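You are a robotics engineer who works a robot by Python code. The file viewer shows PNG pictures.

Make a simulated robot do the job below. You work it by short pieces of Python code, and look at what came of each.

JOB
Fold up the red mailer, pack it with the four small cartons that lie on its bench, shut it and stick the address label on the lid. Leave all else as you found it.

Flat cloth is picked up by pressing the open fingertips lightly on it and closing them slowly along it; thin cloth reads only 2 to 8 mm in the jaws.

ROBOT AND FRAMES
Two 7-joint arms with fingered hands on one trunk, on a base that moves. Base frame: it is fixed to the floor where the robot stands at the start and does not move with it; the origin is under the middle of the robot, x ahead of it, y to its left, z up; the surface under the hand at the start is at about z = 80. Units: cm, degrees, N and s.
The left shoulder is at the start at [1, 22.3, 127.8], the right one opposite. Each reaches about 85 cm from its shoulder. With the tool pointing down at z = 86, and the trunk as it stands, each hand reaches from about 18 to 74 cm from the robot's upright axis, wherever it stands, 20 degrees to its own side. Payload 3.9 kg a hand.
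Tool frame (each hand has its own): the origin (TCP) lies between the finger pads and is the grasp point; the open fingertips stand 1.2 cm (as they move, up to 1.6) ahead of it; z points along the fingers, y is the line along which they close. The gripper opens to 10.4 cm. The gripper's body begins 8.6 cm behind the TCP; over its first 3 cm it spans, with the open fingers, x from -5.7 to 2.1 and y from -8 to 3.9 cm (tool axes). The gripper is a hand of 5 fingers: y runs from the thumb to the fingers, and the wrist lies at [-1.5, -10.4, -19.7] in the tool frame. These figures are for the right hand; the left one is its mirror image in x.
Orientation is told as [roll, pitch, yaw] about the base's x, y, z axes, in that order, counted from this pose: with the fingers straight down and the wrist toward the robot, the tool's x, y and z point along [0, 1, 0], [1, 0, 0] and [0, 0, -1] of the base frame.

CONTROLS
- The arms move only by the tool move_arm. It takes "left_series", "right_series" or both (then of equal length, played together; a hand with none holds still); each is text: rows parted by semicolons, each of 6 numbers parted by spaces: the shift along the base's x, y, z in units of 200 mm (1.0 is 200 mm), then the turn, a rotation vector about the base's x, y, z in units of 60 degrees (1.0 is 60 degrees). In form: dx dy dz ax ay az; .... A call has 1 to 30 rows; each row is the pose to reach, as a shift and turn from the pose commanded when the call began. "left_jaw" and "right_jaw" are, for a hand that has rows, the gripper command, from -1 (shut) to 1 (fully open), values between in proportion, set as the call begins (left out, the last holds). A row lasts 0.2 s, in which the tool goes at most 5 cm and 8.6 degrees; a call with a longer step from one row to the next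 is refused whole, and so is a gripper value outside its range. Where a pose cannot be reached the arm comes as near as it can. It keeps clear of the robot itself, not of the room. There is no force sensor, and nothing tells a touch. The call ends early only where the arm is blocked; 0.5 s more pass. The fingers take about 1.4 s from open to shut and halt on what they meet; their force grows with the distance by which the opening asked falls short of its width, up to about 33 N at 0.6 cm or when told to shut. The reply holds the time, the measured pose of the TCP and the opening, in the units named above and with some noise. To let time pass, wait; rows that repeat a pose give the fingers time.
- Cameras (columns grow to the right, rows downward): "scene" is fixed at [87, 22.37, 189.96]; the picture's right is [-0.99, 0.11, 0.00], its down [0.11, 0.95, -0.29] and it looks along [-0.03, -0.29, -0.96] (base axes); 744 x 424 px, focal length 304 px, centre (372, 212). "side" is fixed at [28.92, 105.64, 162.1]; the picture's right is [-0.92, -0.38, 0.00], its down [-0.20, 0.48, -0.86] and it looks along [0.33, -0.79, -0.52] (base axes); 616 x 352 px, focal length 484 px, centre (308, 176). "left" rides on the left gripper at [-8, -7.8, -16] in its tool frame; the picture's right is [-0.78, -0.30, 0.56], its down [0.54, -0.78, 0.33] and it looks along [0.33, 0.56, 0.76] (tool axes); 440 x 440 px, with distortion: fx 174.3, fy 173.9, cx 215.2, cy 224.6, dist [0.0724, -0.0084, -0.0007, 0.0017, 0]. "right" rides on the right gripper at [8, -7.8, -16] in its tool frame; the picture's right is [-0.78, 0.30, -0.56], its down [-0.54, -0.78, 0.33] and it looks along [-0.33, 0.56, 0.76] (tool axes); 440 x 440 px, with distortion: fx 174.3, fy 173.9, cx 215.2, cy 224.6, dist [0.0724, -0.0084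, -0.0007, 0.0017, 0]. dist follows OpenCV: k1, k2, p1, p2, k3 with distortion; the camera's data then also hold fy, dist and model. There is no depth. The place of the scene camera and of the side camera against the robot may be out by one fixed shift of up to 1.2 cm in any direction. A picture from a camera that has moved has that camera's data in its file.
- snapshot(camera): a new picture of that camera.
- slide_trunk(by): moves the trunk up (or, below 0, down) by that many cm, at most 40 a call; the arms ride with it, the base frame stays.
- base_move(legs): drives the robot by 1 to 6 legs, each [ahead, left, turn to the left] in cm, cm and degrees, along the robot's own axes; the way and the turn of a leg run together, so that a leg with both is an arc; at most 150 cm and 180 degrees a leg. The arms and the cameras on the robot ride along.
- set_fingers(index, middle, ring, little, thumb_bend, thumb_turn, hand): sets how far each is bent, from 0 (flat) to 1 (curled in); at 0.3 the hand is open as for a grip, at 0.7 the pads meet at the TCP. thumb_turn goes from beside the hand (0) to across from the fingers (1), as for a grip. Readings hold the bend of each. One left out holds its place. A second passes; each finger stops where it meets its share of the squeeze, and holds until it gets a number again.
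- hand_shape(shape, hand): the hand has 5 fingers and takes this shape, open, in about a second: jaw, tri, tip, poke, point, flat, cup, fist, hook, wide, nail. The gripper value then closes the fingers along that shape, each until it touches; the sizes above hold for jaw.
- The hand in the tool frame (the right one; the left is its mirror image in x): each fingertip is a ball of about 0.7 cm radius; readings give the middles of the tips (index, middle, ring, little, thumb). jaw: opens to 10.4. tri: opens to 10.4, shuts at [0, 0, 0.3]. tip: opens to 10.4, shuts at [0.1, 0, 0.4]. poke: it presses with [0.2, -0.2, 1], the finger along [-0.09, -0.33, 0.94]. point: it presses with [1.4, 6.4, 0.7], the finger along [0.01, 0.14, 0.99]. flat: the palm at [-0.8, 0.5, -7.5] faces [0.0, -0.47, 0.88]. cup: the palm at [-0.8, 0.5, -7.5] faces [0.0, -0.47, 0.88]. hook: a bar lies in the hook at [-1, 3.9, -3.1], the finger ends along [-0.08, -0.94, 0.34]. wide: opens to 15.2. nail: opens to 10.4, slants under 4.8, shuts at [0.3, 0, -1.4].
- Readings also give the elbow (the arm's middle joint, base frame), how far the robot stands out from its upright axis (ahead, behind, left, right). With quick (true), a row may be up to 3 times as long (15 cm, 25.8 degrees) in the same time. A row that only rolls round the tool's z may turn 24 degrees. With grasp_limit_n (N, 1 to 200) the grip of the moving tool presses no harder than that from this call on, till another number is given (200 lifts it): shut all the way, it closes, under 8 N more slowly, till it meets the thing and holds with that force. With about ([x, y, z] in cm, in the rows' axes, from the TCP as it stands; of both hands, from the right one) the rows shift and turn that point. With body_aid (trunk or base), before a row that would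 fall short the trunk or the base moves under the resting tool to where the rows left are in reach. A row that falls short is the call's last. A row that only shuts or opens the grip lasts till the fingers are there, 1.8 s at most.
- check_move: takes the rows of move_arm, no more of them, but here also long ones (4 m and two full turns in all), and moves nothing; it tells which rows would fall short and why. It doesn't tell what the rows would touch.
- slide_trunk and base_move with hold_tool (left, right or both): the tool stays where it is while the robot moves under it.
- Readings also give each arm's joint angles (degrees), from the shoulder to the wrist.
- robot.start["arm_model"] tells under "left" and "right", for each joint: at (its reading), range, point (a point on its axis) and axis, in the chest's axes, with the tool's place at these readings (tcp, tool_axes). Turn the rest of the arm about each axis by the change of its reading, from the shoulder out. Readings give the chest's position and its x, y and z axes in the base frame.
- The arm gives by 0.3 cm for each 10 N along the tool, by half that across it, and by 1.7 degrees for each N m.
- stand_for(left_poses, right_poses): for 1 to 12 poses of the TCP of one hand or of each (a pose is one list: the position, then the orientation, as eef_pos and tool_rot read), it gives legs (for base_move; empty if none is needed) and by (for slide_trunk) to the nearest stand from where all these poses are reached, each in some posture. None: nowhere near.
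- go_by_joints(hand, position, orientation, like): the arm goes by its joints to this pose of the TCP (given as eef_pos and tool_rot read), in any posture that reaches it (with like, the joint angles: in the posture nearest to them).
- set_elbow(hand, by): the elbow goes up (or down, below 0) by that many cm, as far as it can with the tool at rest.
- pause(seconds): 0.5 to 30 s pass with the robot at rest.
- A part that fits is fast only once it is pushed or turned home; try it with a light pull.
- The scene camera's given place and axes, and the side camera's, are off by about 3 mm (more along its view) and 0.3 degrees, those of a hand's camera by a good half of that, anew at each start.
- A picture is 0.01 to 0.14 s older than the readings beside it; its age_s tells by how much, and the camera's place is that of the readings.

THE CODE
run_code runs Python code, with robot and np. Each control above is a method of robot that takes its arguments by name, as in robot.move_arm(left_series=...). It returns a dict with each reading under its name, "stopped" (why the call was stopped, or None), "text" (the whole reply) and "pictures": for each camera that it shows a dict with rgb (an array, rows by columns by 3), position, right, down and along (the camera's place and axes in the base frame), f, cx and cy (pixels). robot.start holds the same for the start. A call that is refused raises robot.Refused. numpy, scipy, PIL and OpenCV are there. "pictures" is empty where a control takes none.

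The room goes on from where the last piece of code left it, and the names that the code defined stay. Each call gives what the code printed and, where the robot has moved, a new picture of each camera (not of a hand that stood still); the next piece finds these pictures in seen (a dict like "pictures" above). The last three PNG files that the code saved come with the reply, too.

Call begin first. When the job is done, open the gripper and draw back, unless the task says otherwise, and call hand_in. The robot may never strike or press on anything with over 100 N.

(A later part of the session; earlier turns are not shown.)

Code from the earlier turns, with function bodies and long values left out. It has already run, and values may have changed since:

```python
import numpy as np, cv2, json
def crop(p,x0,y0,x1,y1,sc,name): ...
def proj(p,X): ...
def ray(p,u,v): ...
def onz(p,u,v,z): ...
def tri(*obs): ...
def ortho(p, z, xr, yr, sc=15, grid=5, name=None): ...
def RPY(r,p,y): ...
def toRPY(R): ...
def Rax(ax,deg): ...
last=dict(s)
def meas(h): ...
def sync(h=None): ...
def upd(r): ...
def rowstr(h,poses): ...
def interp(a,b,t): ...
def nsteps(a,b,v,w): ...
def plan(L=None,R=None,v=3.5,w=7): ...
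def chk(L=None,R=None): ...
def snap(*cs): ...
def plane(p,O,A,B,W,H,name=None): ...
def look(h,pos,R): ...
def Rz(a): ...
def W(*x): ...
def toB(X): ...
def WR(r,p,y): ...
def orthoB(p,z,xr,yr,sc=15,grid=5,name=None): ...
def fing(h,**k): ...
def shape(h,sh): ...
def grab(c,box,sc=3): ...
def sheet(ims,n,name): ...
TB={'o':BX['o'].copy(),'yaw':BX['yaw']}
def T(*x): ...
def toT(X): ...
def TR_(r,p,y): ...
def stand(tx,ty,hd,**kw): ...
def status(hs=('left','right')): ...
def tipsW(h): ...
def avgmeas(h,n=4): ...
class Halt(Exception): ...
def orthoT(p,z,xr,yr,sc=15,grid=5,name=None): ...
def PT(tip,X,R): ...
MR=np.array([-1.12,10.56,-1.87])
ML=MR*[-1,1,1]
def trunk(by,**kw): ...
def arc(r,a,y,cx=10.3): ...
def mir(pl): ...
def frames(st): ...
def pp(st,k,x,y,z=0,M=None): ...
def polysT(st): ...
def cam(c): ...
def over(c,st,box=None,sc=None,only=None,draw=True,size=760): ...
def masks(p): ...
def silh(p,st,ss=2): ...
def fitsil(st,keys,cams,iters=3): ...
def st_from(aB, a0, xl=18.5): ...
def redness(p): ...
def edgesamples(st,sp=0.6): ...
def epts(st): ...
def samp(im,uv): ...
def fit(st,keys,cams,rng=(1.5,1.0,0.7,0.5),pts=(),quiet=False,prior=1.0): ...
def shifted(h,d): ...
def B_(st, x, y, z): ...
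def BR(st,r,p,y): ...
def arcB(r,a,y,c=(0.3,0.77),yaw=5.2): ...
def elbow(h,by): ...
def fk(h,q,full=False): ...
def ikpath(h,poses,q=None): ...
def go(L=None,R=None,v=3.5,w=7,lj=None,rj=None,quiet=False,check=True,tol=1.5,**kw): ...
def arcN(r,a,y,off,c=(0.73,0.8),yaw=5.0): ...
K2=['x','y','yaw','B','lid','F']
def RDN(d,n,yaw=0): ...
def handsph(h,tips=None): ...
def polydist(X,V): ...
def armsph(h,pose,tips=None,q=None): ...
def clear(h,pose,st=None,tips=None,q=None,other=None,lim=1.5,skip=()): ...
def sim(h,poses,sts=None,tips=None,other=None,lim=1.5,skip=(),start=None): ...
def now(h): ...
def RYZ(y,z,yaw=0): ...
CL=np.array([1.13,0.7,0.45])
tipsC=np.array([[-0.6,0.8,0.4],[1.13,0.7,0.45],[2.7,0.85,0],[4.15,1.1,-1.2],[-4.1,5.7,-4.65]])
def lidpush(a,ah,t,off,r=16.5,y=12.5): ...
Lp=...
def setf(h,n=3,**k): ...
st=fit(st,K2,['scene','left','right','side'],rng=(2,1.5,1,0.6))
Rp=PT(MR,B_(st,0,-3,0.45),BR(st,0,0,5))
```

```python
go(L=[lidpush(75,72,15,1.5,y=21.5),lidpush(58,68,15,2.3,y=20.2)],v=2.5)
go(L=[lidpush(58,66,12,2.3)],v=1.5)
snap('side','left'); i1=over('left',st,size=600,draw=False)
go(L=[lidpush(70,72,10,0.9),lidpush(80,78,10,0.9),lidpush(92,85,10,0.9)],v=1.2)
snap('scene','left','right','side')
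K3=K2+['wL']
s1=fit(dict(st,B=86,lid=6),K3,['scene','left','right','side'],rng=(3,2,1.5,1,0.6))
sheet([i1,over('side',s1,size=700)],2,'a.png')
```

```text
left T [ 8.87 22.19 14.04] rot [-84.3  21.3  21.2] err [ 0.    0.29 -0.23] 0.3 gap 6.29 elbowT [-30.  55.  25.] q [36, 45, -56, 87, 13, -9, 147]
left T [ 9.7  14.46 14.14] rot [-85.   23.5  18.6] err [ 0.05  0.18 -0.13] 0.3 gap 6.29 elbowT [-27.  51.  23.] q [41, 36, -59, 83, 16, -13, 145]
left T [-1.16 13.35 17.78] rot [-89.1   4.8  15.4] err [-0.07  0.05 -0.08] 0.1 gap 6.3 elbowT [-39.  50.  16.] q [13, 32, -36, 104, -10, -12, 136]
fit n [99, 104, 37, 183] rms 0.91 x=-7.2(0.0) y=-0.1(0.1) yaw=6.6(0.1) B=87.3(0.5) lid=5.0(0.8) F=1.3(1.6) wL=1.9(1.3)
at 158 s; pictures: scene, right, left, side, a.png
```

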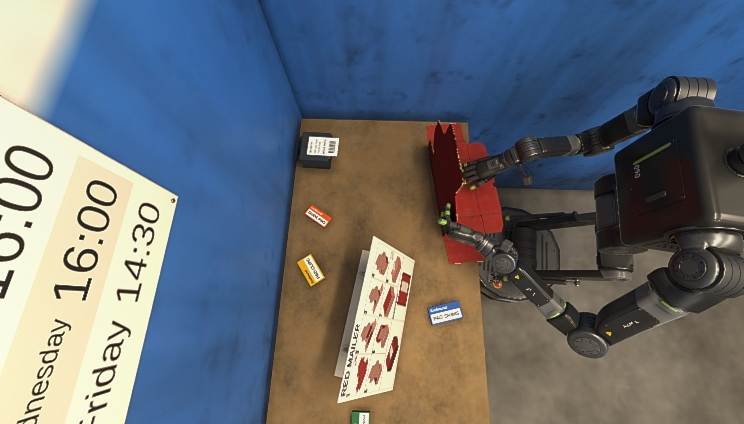

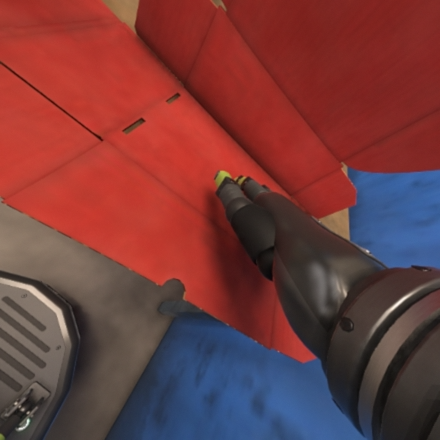

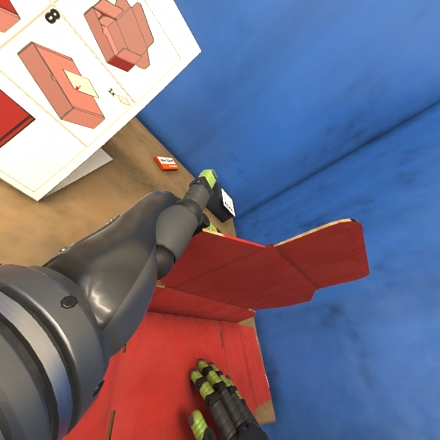

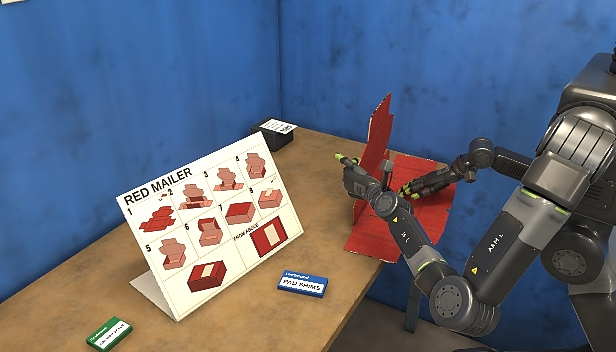

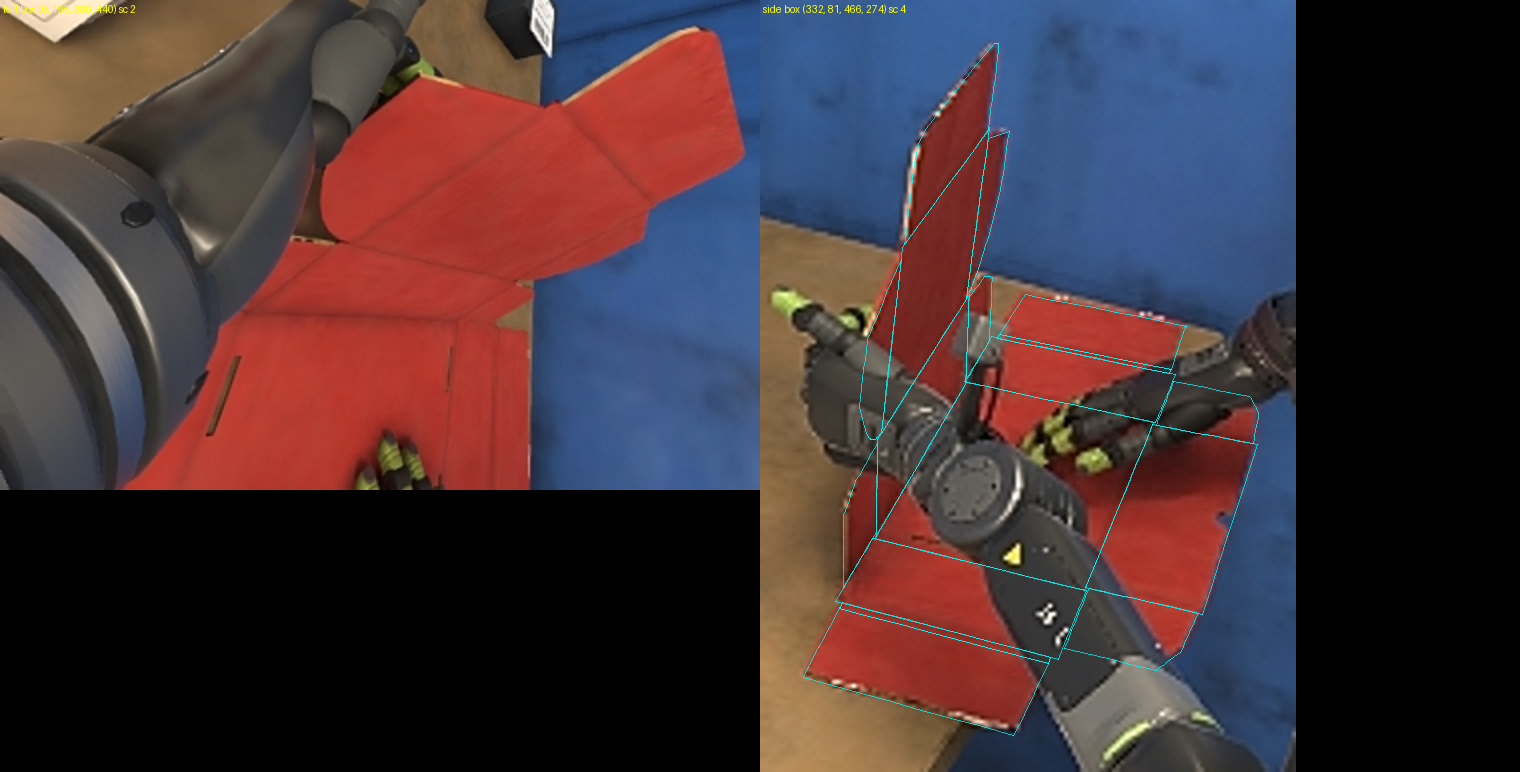

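```python
go(R=shifted('right',[0,0,-0.35]),quiet=True)
st.update(yaw=s1['yaw'],x=s1['x'],y=s1['y'])
go(L=[lidpush(105,92,10,1.2),lidpush(115,96,10,1.4),lidpush(127,98,10,1.7)],v=1.2)
upd(robot.pause(seconds=1))
snap('scene','left','right','side')
s1=fit(dict(st,B=119,lid=10),K3,['scene','left','right','side'],rng=(3,2,1.5,1,0.6)); i1=over('side',s1,size=700)
go(L=[lidpush(115,96,10,1.4),lidpush(100,90,10,1.5),lidpush(80,85,10,2)],v=2)
snap('scene','left','right','side')
s2=fit(dict(s1,B=90,lid=2,wL=0),K3,['scene','left','right','side'],rng=(3,2,1.5,1,0.6))
sheet([i1,over('side',s2,size=700)],2,'a.png')
```

```text
left T [-10.44  12.49  15.36] rot [-91.7  -8.1  16.8] err [ 0.05  0.06 -0.  ] 0.4 gap 6.3 elbowT [-51.  45.  12.] q [-11, 17, -22, 109, -25, 5, 121]
fit n [213, 95, 46, 217] rms 0.72 x=-7.1(0.0) y=-0.0(0.0) yaw=7.3(0.1) B=118.0(0.4) lid=8.6(0.5) F=5.0(2.6) wL=6.2(1.0)
left T [ 3.04 14.04 17.09] rot [-89.4   5.   16.1] err [-0.04  0.05 -0.15] 0.5 gap 6.3 elbowT [-35.  50.  17.] q [19, 31, -38, 96, -11, -8, 141]
fit n [81, 110, 41, 186] rms 0.91 x=-7.2(0.0) y=-0.0(0.0) yaw=7.3(0.1) B=81.3(0.5) lid=3.2(0.7) F=3.5(1.4) wL=1.4(0.8)
at 165 s; pictures: scene, left, side, a.png
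```

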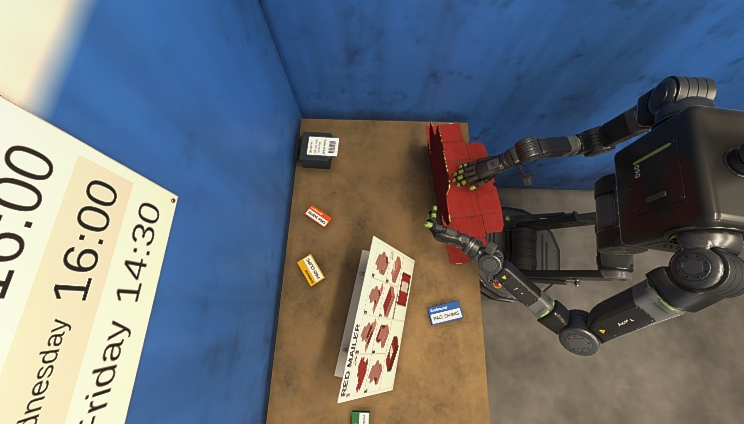

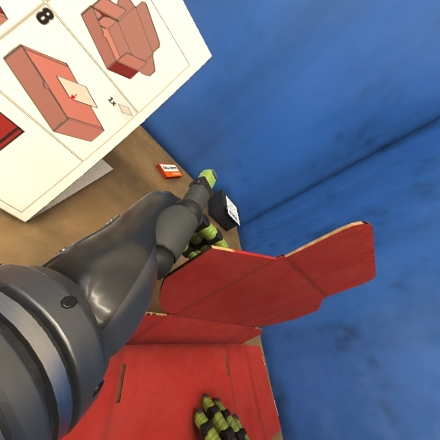

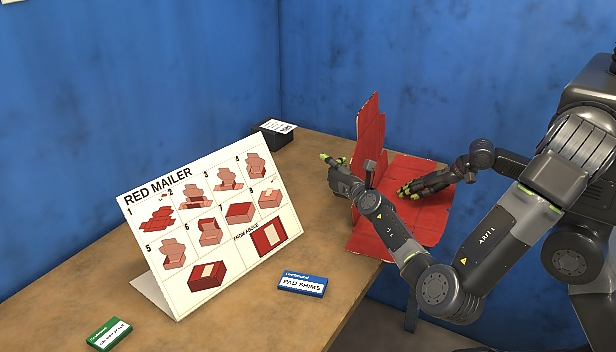

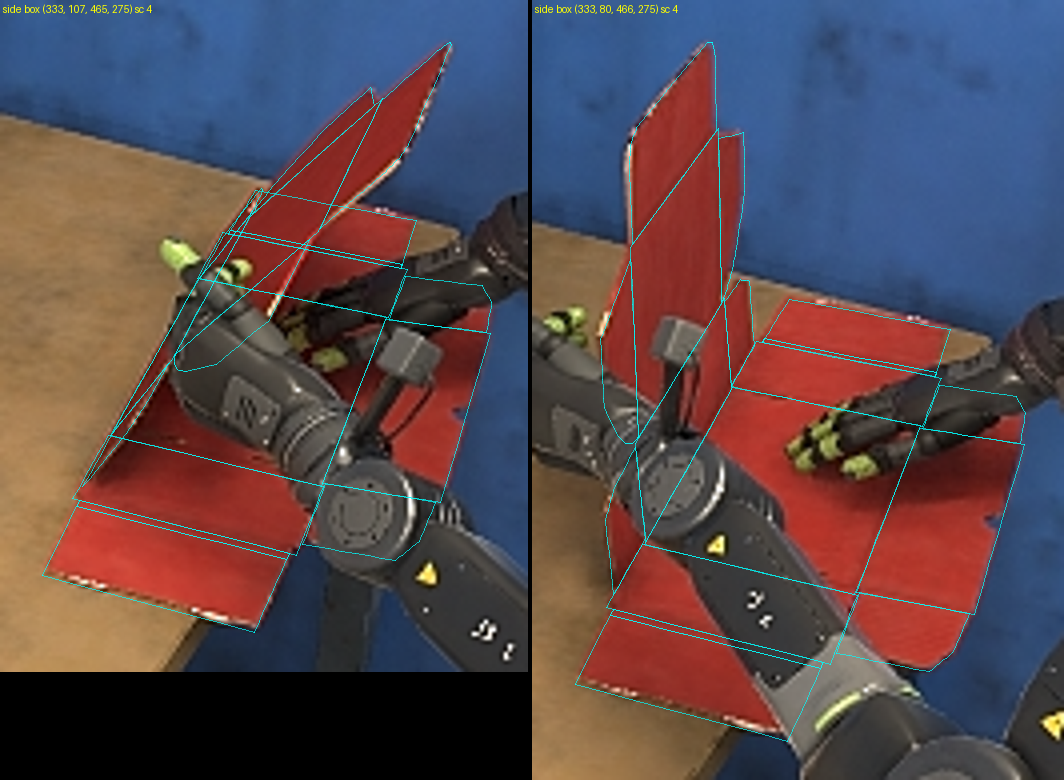

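```python
st.update(yaw=s2['yaw'],x=s2['x'],y=s2['y'])
go(L=[lidpush(100,90,10,1.5),lidpush(115,96,10,1.4),lidpush(127,98,10,1.7),lidpush(137,102,10,1.9)],v=1.5)
upd(robot.pause(seconds=3))
snap('scene','left','right','side')
s1=fit(dict(st,B=128,lid=9,wL=6),K3,['scene','left','right','side'],rng=(3,2,1.5,1,0.6)); i1=over('side',s1,size=700)
go(L=[lidpush(115,96,10,1.4),lidpush(100,90,10,1.5),lidpush(82,85,10,2)],v=2)
for i in range(3):
    snap('scene','left','right','side'); print(last['time'])
    s2=fit(dict(s1,B=90,lid=2,wL=0),K3,['scene','left','right','side'],rng=(3,2,1.5,1,0.6))
    if i<2: upd(robot.pause(seconds=10))
sheet([i1,over('side',s2,size=700)],2,'a.png')
```

```text
left T [-12.96  12.29  13.61] rot [-92.  -12.1  17.4] err [-0.02  0.09 -0.13] 0.3 gap 6.3 elbowT [-55.  42.  12.] q [-16, 11, -18, 107, -35, 14, 122]
fit n [210, 129, 43, 237] rms 0.79 x=-7.1(0.0) y=-0.1(0.1) yaw=7.6(0.1) B=131.1(0.3) lid=6.8(0.5) F=2.1(2.8) wL=6.4(0.9)
left T [ 2.22 14.33 17.35] rot [-89.4   4.8  17. ] err [-0.09  0.2  -0.05] 0.4 gap 6.3 elbowT [-37.  50.  17.] q [17, 31, -36, 98, -10, -10, 138]
173.8
fit n [160, 175, 32, 160] rms 0.87 x=-7.2(0.0) y=-0.1(0.1) yaw=7.5(0.1) B=101.9(0.2) lid=2.9(0.4) F=3.4(1.5) wL=-1.3(0.6)
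183.8
fit n [159, 224, 32, 160] rms 0.81 x=-7.2(0.0) y=-0.0(0.1) yaw=7.6(0.1) B=101.9(0.2) lid=3.7(0.3) F=3.8(1.4) wL=-1.6(2.7)
193.8
fit n [158, 232, 41, 162] rms 0.82 x=-7.2(0.0) y=-0.0(0.1) yaw=7.5(0.1) B=101.9(0.2) lid=3.6(0.3) F=0.6(1.9) wL=-1.2(3.0)
at 194 s; pictures: scene, left, side, a.png
```

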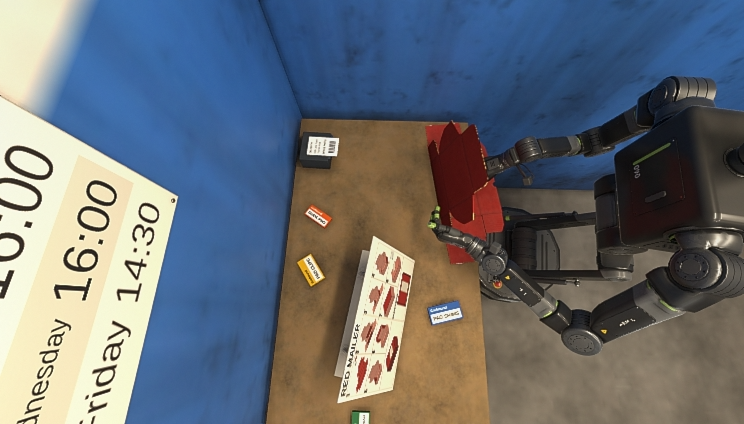

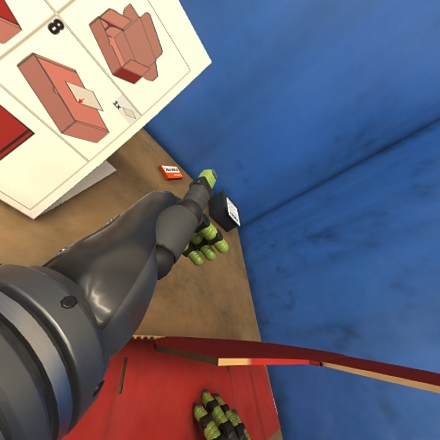

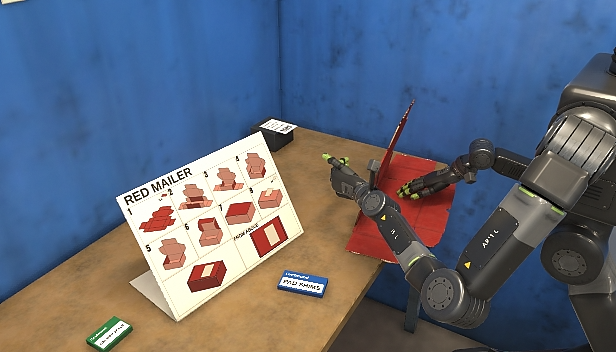

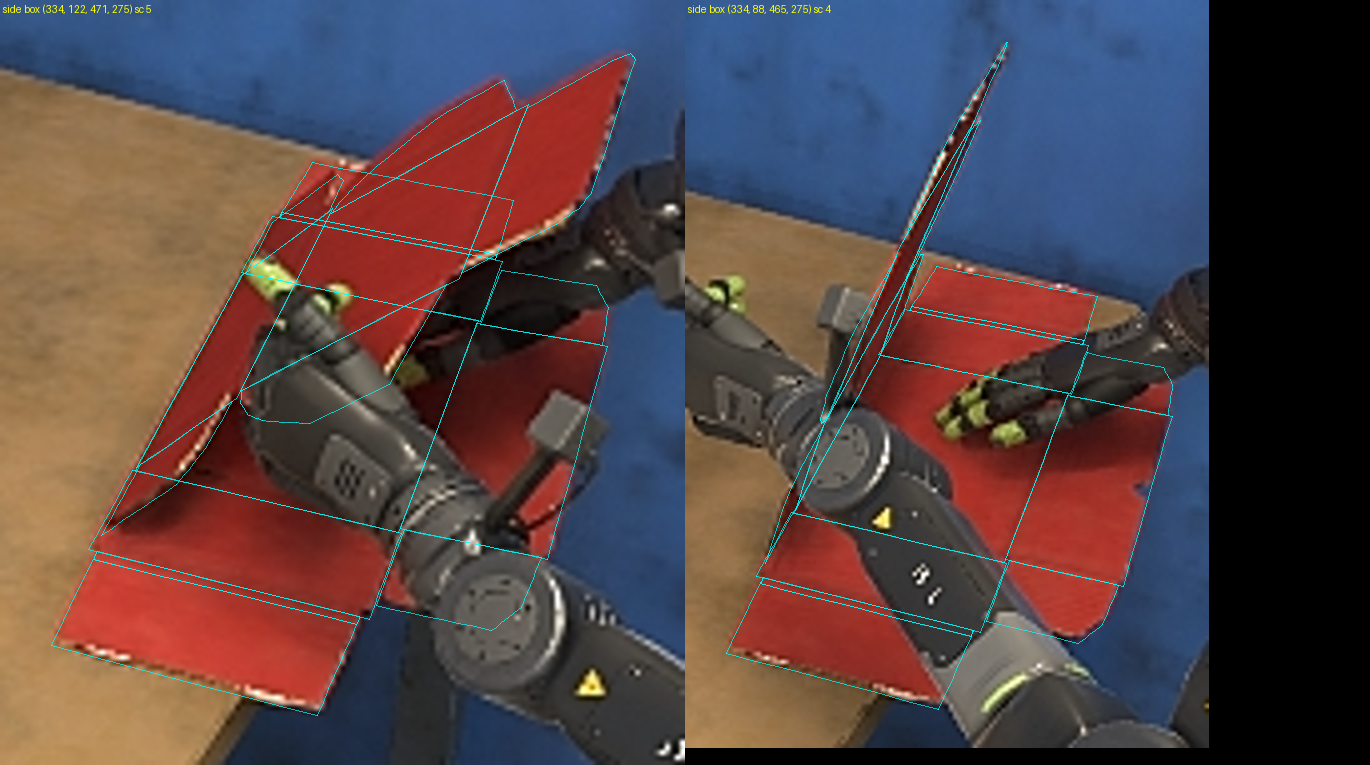

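```python
st.update({k:s2[k] for k in('x','y','yaw','B','lid')})
go(L=[lidpush(82,85,10,2,y=21.5),lidpush(125,95,10,2,r=22,y=23)],v=2.5)
def shp(h,sh,t=1):
    shape(h,sh); upd(robot.pause(seconds=t)); print(h,sh,last[h+'_bend'],last[h+'_fingertips'])
go(L=PT(ML,B_(st,-8,20,17),BR(st,-20,-25,-35)))
shp('left','flat')
def look_fit(s_,keys,cams=('scene','left','right','side'),rng=(3,2,1.5,1,0.6),**k):
    snap(*cams); return fit(s_,keys,list(cams),rng=rng,**k)
st=look_fit(st,K2)
def lidback(a,off=0.85,r=15,y=8):
    c,s_=np.cos(np.radians(a)),np.sin(np.radians(a)); n=np.array([-s_,0,c])
    return PT(ML,B_(st,*(np.array([7.65+r*c,y,0.15+r*s_])+n*off)),BR(st,-10,-20,-35))
Lp=[lidback(115),lidback(100),lidback(80),lidback(62)]
sim('left',Lp,[st,st,dict(st,B=82,lid=-3),dict(st,B=64,lid=-4)],other=now('right'))
```

```text
left T [-14.57  22.73  20.22] rot [-91.1  -4.8  17.7] err [-0.13  0.17 -0.16] 0.3 gap 6.3 elbowT [-56.  55.  18.] q [-25, 34, -10, 126, -13, 2, 125]
left T [-26.38  21.59  11.02] rot [-20.2 -25.1 -27.3] err [ 0.15  0.18 -0.27] 0.2 gap 6.3 elbowT [-47.  65.  29.] q [-16, 65, -43, 144, -28, -32, 84]
left flat [0.0, 0.01, 0.0, 0.0, 0.32, 0.0] [[-1.11, 9.55, -2.5], [1.09, 10.63, -1.99], [3.29, 9.9, -2.39], [5.55, 7.49, -3.85], [-4.0, 5.63, -4.72]]
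fit n [209, 116, 35, 205] rms 0.81 x=-7.3(0.0) y=-0.0(0.0) yaw=7.7(0.1) B=100.4(0.4) lid=5.3(0.7) F=1.5(1.2)
0 q [17, 35, -59, 128, -6, -59, 58] e0.00 el [-37.  52.  17.] 
1 q [23, 36, -57, 125, 1, -58, 56] e0.00 el [-35.  52.  19.] lid:midT -0.8,ring2 -0.4,ringT -0.3 | wL:litT -0.8,ring2 -0.5,lit2 -0.1
2 q [29, 36, -56, 117, 9, -53, 53] e0.00 el [-32.  52.  20.] lid:ringT -0.8,midT -0.2,ring2 0.1 | wL:ringT -0.3,litT -0.2,ring2 0.1
3 q [33, 36, -56, 108, 14, -46, 50] e0.00 el [-30.  51.  21.] lid:ringT -0.7,midT 0.0,ring2 0.3 | wL:ringT -0.2,litT -0.0,ring2 0.2
at 202 s; pictures: scene, left, side
```

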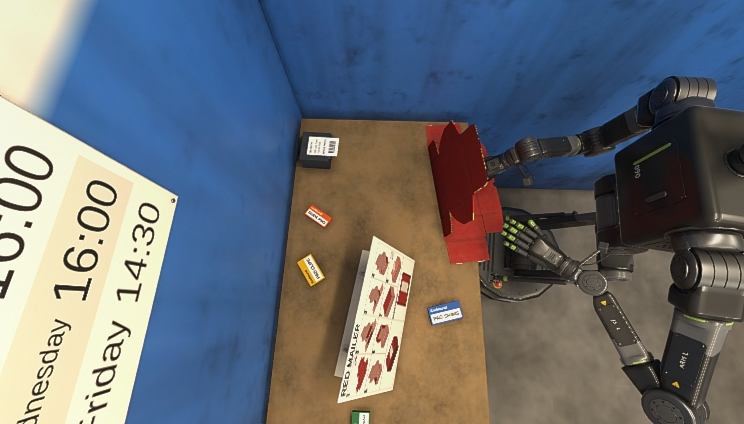

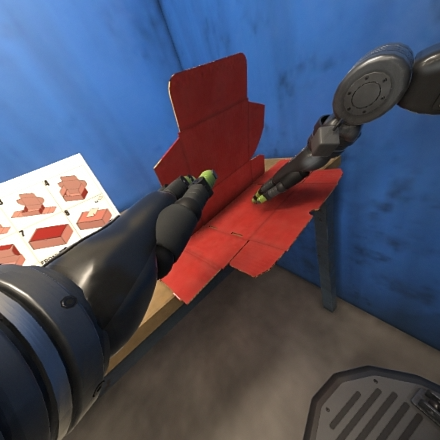

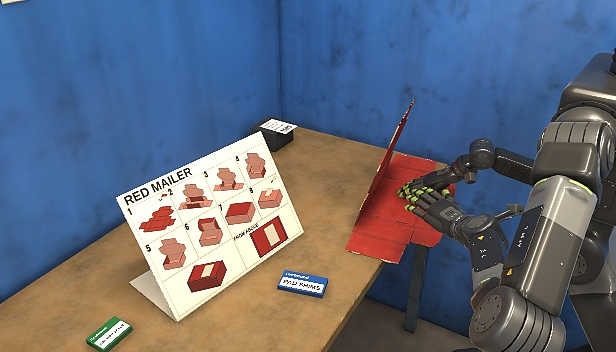

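```python
def backto(a,hold=1):
    global st
    go(L=[lidback(x,1.6,y=6) for x in np.linspace(108,a,5)],v=1.5,quiet=True); upd(robot.pause(seconds=hold))
    s1=look_fit(dict(st,B=a+3,lid=-4),K2)
    go(L=[lidback(x,1.6,y=6) for x in np.linspace(a,112,4)[1:]],v=2,quiet=True)
    st=look_fit(dict(st,B=94,lid=2),K2)
backto(72)
sheet([over('side',st,size=700),over('left',st,size=700)],2,'a.png')
```

```text
fit n [139, 154, 39, 189] rms 0.79 x=-7.3(0.0) y=-0.0(0.0) yaw=7.6(0.1) B=71.1(0.5) lid=-0.3(0.6) F=-7.2(3.5)
fit n [110, 81, 37, 105] rms 1.04 x=-7.4(0.0) y=0.0(0.0) yaw=7.5(0.1) B=81.8(0.6) lid=18.6(0.9) F=-1.4(1.8)
at 209 s; pictures: scene, left, side, a.png
```

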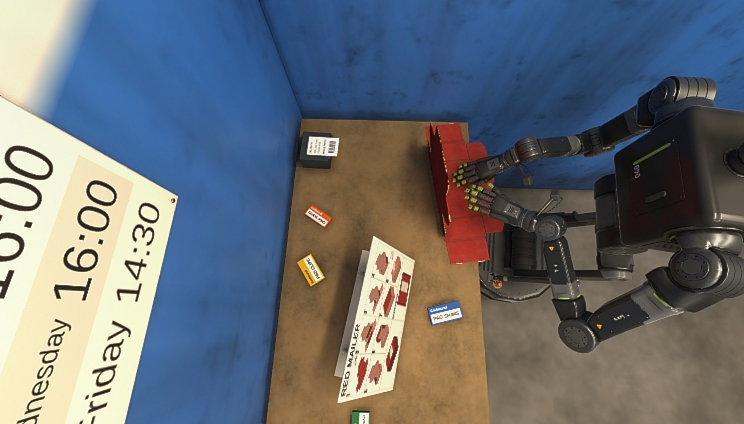

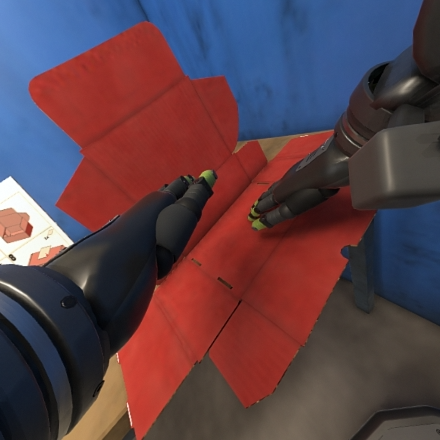

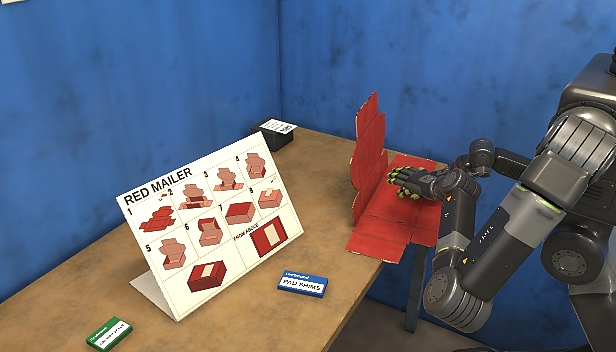

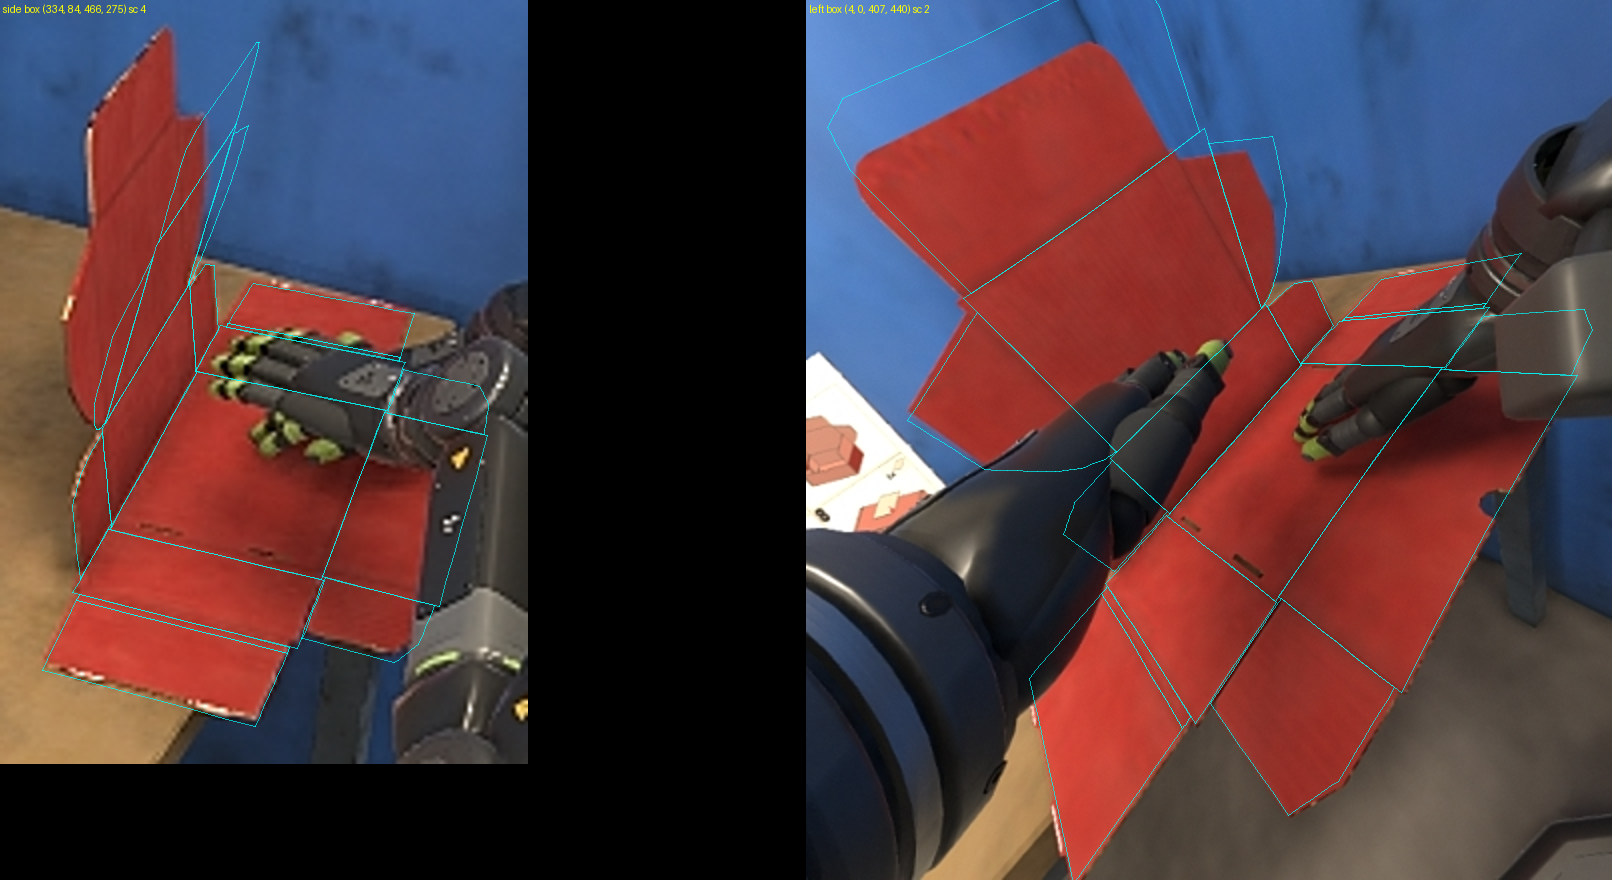

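```python
st=fit(dict(st,B=82,lid=3,F=0),K2,['scene','left','right','side'],rng=(2,1.5,1,0.6))
go(L=PT(ML,B_(st,-2,24,18),BR(st,-40,-20,-25)),quiet=True)
setf('left',index=0.68,middle=0.68,ring=0.68,little=0.55)
go(L=[lidpush(100,90,10,2,r=18,y=23),lidpush(80,85,10,2.3,y=21.5)],v=2.5,quiet=True)
go(L=[lidpush(80,85,10,2.3)],v=1.5,quiet=True)
go(L=[lidpush(100,90,10,1.5),lidpush(115,96,10,1.4),lidpush(130.5,99,10,1.75)],v=1.5,quiet=True)
upd(robot.pause(seconds=2))
s1=look_fit(dict(st,B=123,lid=8,wL=6),K3)
go(L=[lidpush(115,96,10,1.4),lidpush(100,90,10,1.5),lidpush(82,85,10,2)],v=2,quiet=True)
s2=look_fit(dict(s1,B=87,lid=3,wL=0),K3)
sheet([over('side',s2,size=700),over('left',s2,size=700)],2,'a.png')
```

```text
fit n [96, 125, 34, 183] rms 0.80 x=-7.3(0.0) y=-0.0(0.0) yaw=7.6(0.1) B=81.6(0.5) lid=1.3(0.7) F=-0.8(1.9)
left [0.67, 0.68, 0.68, 0.55, 0.33, 0.09] [[-0.6, 1.01, 0.45], [1.08, 0.93, 0.4], [2.8, 1.07, 0.08], [4.84, 2.78, -1.15], [-4.0, 5.63, -4.72]]
fit n [204, 87, 44, 250] rms 0.81 x=-7.1(0.0) y=-0.1(0.1) yaw=7.7(0.1) B=128.5(0.3) lid=2.2(0.5) F=-13.1(2.7) wL=4.3(1.1)
fit n [153, 148, 26, 164] rms 0.87 x=-7.3(0.0) y=0.0(0.1) yaw=7.2(0.1) B=100.5(0.3) lid=3.6(0.4) F=-20.9(1.8) wL=1.1(0.4)
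at 225 s; pictures: scene, left, side, a.png
```

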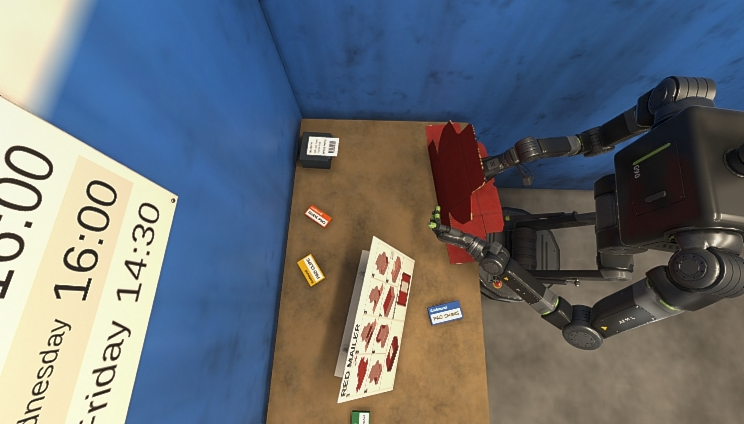

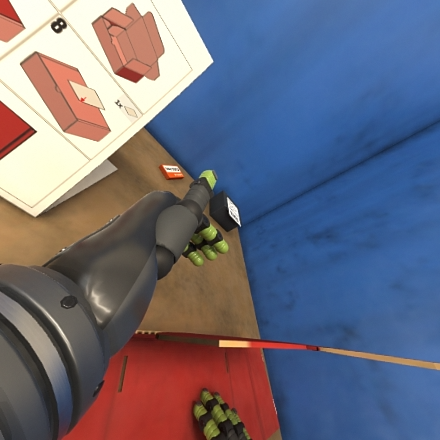

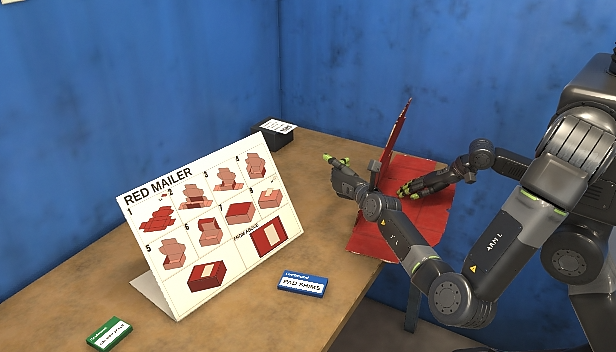

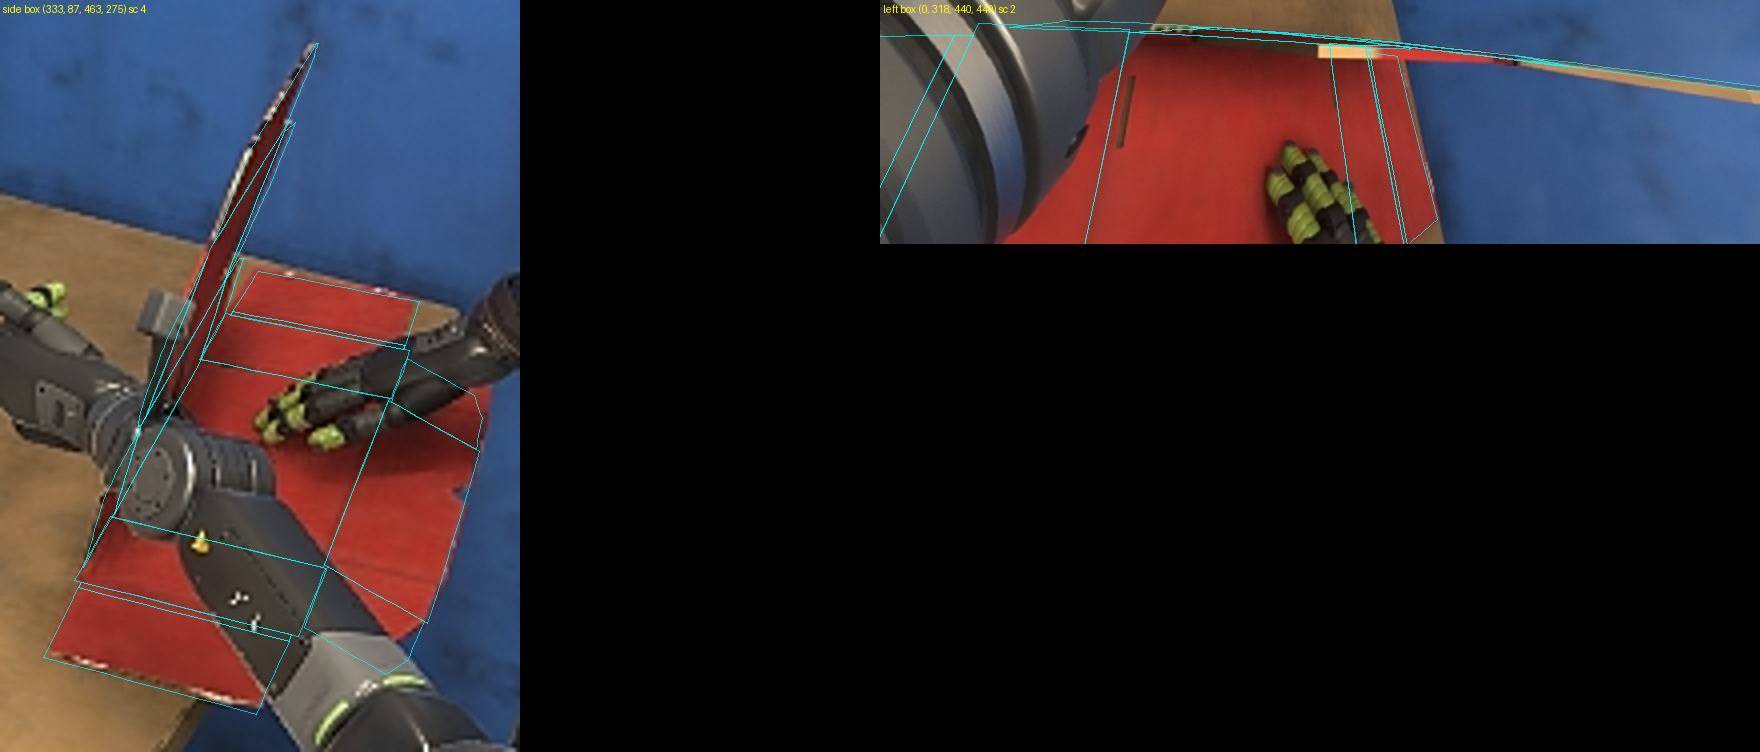

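```python
st.update(B=100.5,lid=3,F=0)
go(L=[lidpush(82,85,10,2,y=21.5),lidpush(125,95,10,2,r=22,y=23)],v=2.5,quiet=True)
go(L=PT(ML,B_(st,-7,19,17),BR(st,-20,-22,-35)),quiet=True)
shp('left','flat')
KB=['x','y','yaw','B','lid']
def backto(a,hold=1):
    global st
    go(L=[lidback(x,1.6,y=6) for x in np.linspace(108,a,5)],v=1.5,quiet=True); upd(robot.pause(seconds=hold))
    s1=look_fit(dict(st,B=a,lid=0),KB)
    go(L=[lidback(x,1.6,y=6) for x in np.linspace(a,110,4)[1:]],v=1.5,quiet=True)
    st=look_fit(dict(st,B=min(a+11,100),lid=2),KB,rng=(4,3,2,1.5,1,0.6))
for a in (86,83,80,77):
    backto(a)
    if st['B']<91: break
sheet([over('side',st,size=700),over('left',st,size=700)],2,'a.png')
```

```text
11 rows; left hand would fall short: row 11 (row 11: joint 4 at its end (1 is at the shoulder); short by 0.9 cm and 5.0 degrees; no clear posture reaches the last pose from here; it does with the base 0.0 cm ahead and 10.0 to the left; it does with the tool turned by [-10.0, -10.0, 5.0] degrees about the base axes; with body_aid the robot looks for a place from which the rows are in reach)
left fingertips at the last pose, as now bent (base frame): [[36.0, 4.2, 91.9], [37.1, 5.4, 91.3], [38.2, 6.8, 91.2], [40.8, 7.8, 92.2], [36.8, 1.8, 99.2]]
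Traceback (most recent call last):
  File "code42", line 4, in <module>
    go(L=PT(ML,B_(st,-7,19,17),BR(st,-20,-22,-35)),quiet=True)
    ~~^^^^^^^^^^^^^^^^^^^^^^^^^^^^^^^^^^^^^^^^^^^^^^^^^^^^^^^^
  File "code28", line 20, in go
    print(N,'rows;',r['text']); raise Halt('not in reach')
                                ^^^^^^^^^^^^^^^^^^^^^^^^^^
Halt: not in reach
at 227 s; pictures: scene, left, side
```

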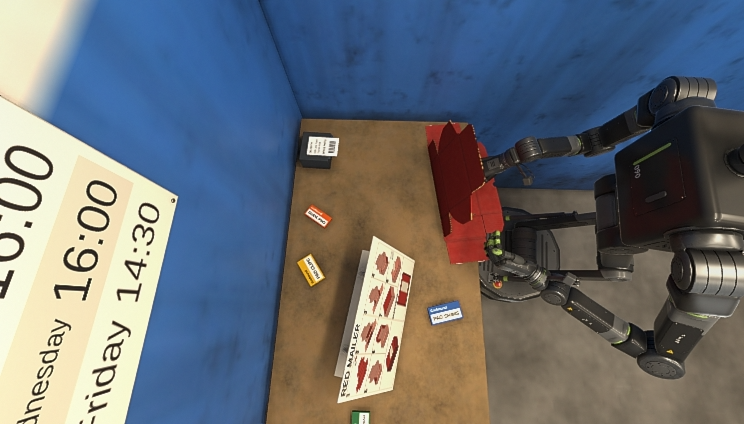

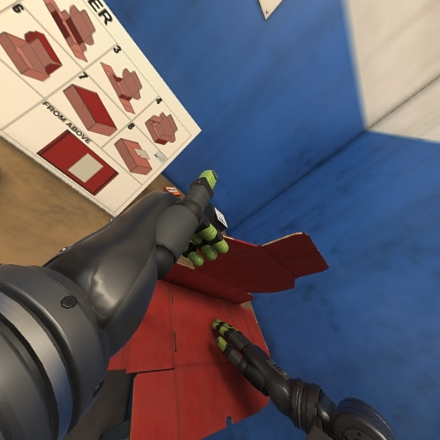

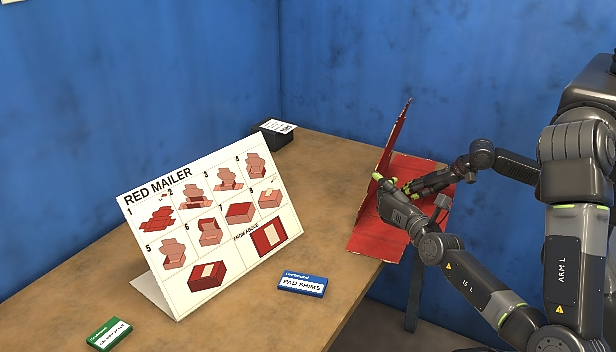

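```python
go(L=PT(ML,B_(st,-3,16,15),BR(st,-20,-25,-35)),quiet=True)
shp('left','flat')
KB=['x','y','yaw','B','lid']
def backto(a,hold=1):
    global st
    go(L=[lidback(x,1.6,y=6) for x in np.linspace(108,a,5)],v=1.5,quiet=True); upd(robot.pause(seconds=hold))
    s1=look_fit(dict(st,B=a,lid=0),KB)
    go(L=[lidback(x,1.6,y=6) for x in np.linspace(a,110,4)[1:]],v=1.5,quiet=True)
    st=look_fit(dict(st,B=min(a+11,100),lid=2),KB,rng=(4,3,2,1.5,1,0.6))
for a in (86,83,80,77):
    backto(a)
    if st['B']<91: break
sheet([over('side',st,size=700),over('left',st,size=700)],2,'a.png')
```

```text
left flat [0.01, 0.0, 0.01, 0.0, 0.7, 0.0] [[-1.08, 9.55, -2.46], [1.03, 10.58, -1.96], [3.18, 9.66, -2.36], [5.51, 7.64, -3.6], [-4.0, 5.63, -4.72]]
fit n [97, 148, 40, 167] rms 0.76 x=-7.3(0.0) y=-0.1(0.0) yaw=7.4(0.1) B=84.0(0.5) lid=2.3(0.7)
fit n [110, 120, 38, 185] rms 0.73 x=-7.3(0.0) y=-0.1(0.0) yaw=7.7(0.1) B=84.0(0.5) lid=3.0(0.8)
at 237 s; pictures: scene, left, side, a.png
```

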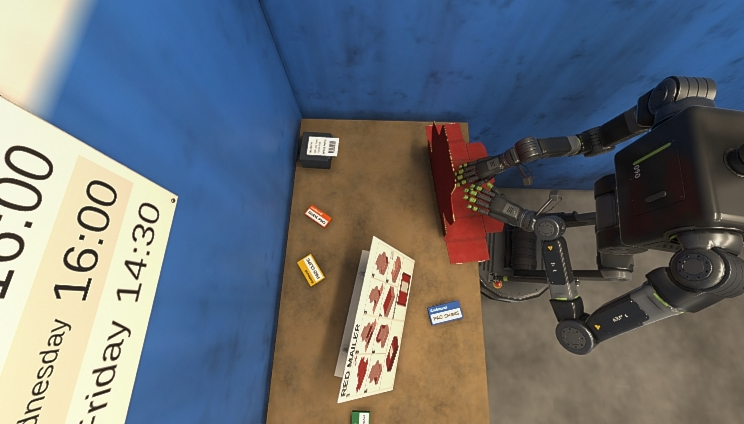

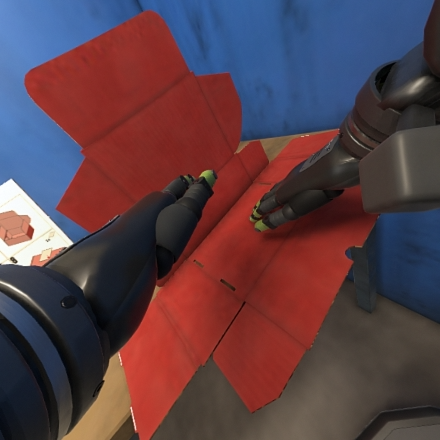

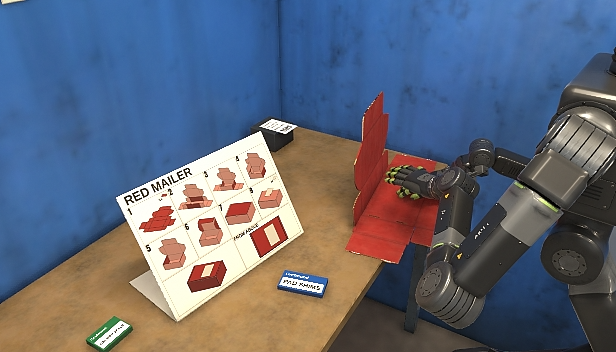

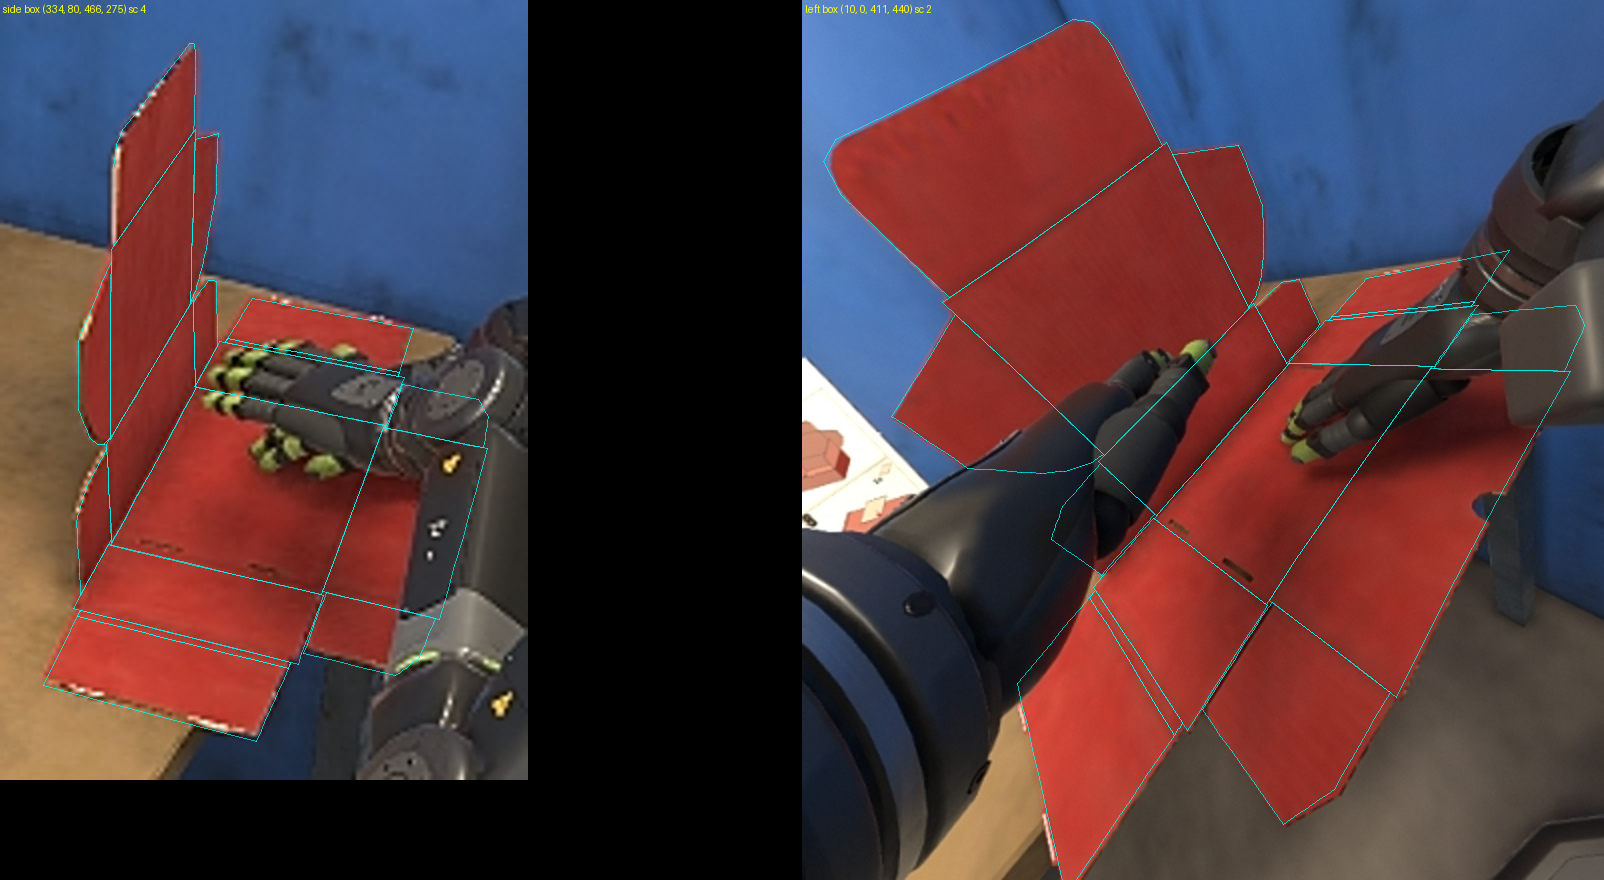

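```python
go(L=PT(ML,B_(st,0,14,16),BR(st,-10,-10,-35)),quiet=True)
Rf=BR(st,0,-27,3)
go(R=[PT(MR,B_(st,0,-3,3.5),BR(st,0,0,5)),PT(MR,B_(st,-12,-3,3.5),BR(st,0,-15,3)),PT(MR,B_(st,-18,-3,2.5),Rf),PT(MR,B_(st,-18,-3,-2),Rf),PT(MR,B_(st,-14.2,-3,-1.6),Rf)],v=3)
Rl=BR(st,0,36,-18)
Lp=[PT(ML,B_(st,1.8,3,12),BR(st,0,25,-22)),PT(ML,B_(st,1.8,0,3),Rl)]
sim('left',Lp,dict(st,F=125),other=now('right'))
go(L=Lp); go(L=PT(ML,B_(st,1.8,0,0.35),Rl),v=1); print(toT(tipsW('left'))[1])
st=look_fit(st,K2)
```

```text
elbow y -17.0 pred -16.6;  elbow y -16.7 pred -16.7;  elbow y -16.1 pred -16.5;  elbow y -15.2 pred -15.6;right T [-29.7   -5.39  -7.94] rot [ -0.3 -27.   10.8] err [-0.1   0.02  0.12] 0.3 gap 9.62 elbowT [-74. -15.  18.] q [-39, 17, -13, 109, -1, -3, 5]
0 q [50, 4, -57, 100, 38, -114, 61] e0.00 el [-23.  33.  24.] 
1 q [49, -3, -58, 77, 39, -105, 58] e0.00 el [-24.  29.  23.] F:thT 0.9,idx1 1.3,idx2 1.3
left T [-15.07   0.99   7.62] rot [  0.   36.  -10.3] err [ 0.14  0.18 -0.07] 0.0 gap 9.63 elbowT [-20.  31.  27.] q [59, 2, -73, 78, 55, -97, 66]
left T [-15.07   0.88   5.3 ] rot [  0.2  34.6 -10.2] err [0.15 0.07 0.26] 1.4 gap 9.63 elbowT [-21.  31.  26.] q [57, 2, -74, 76, 52, -94, 66]
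[-5.25  0.39  0.81]
fit n [100, 8, 105, 188] rms 0.92 x=-7.3(0.0) y=-0.1(0.1) yaw=7.6(0.1) B=85.6(0.6) lid=2.4(0.9) F=-1.0(0.2)
at 247 s; pictures: scene, right, left, side
```

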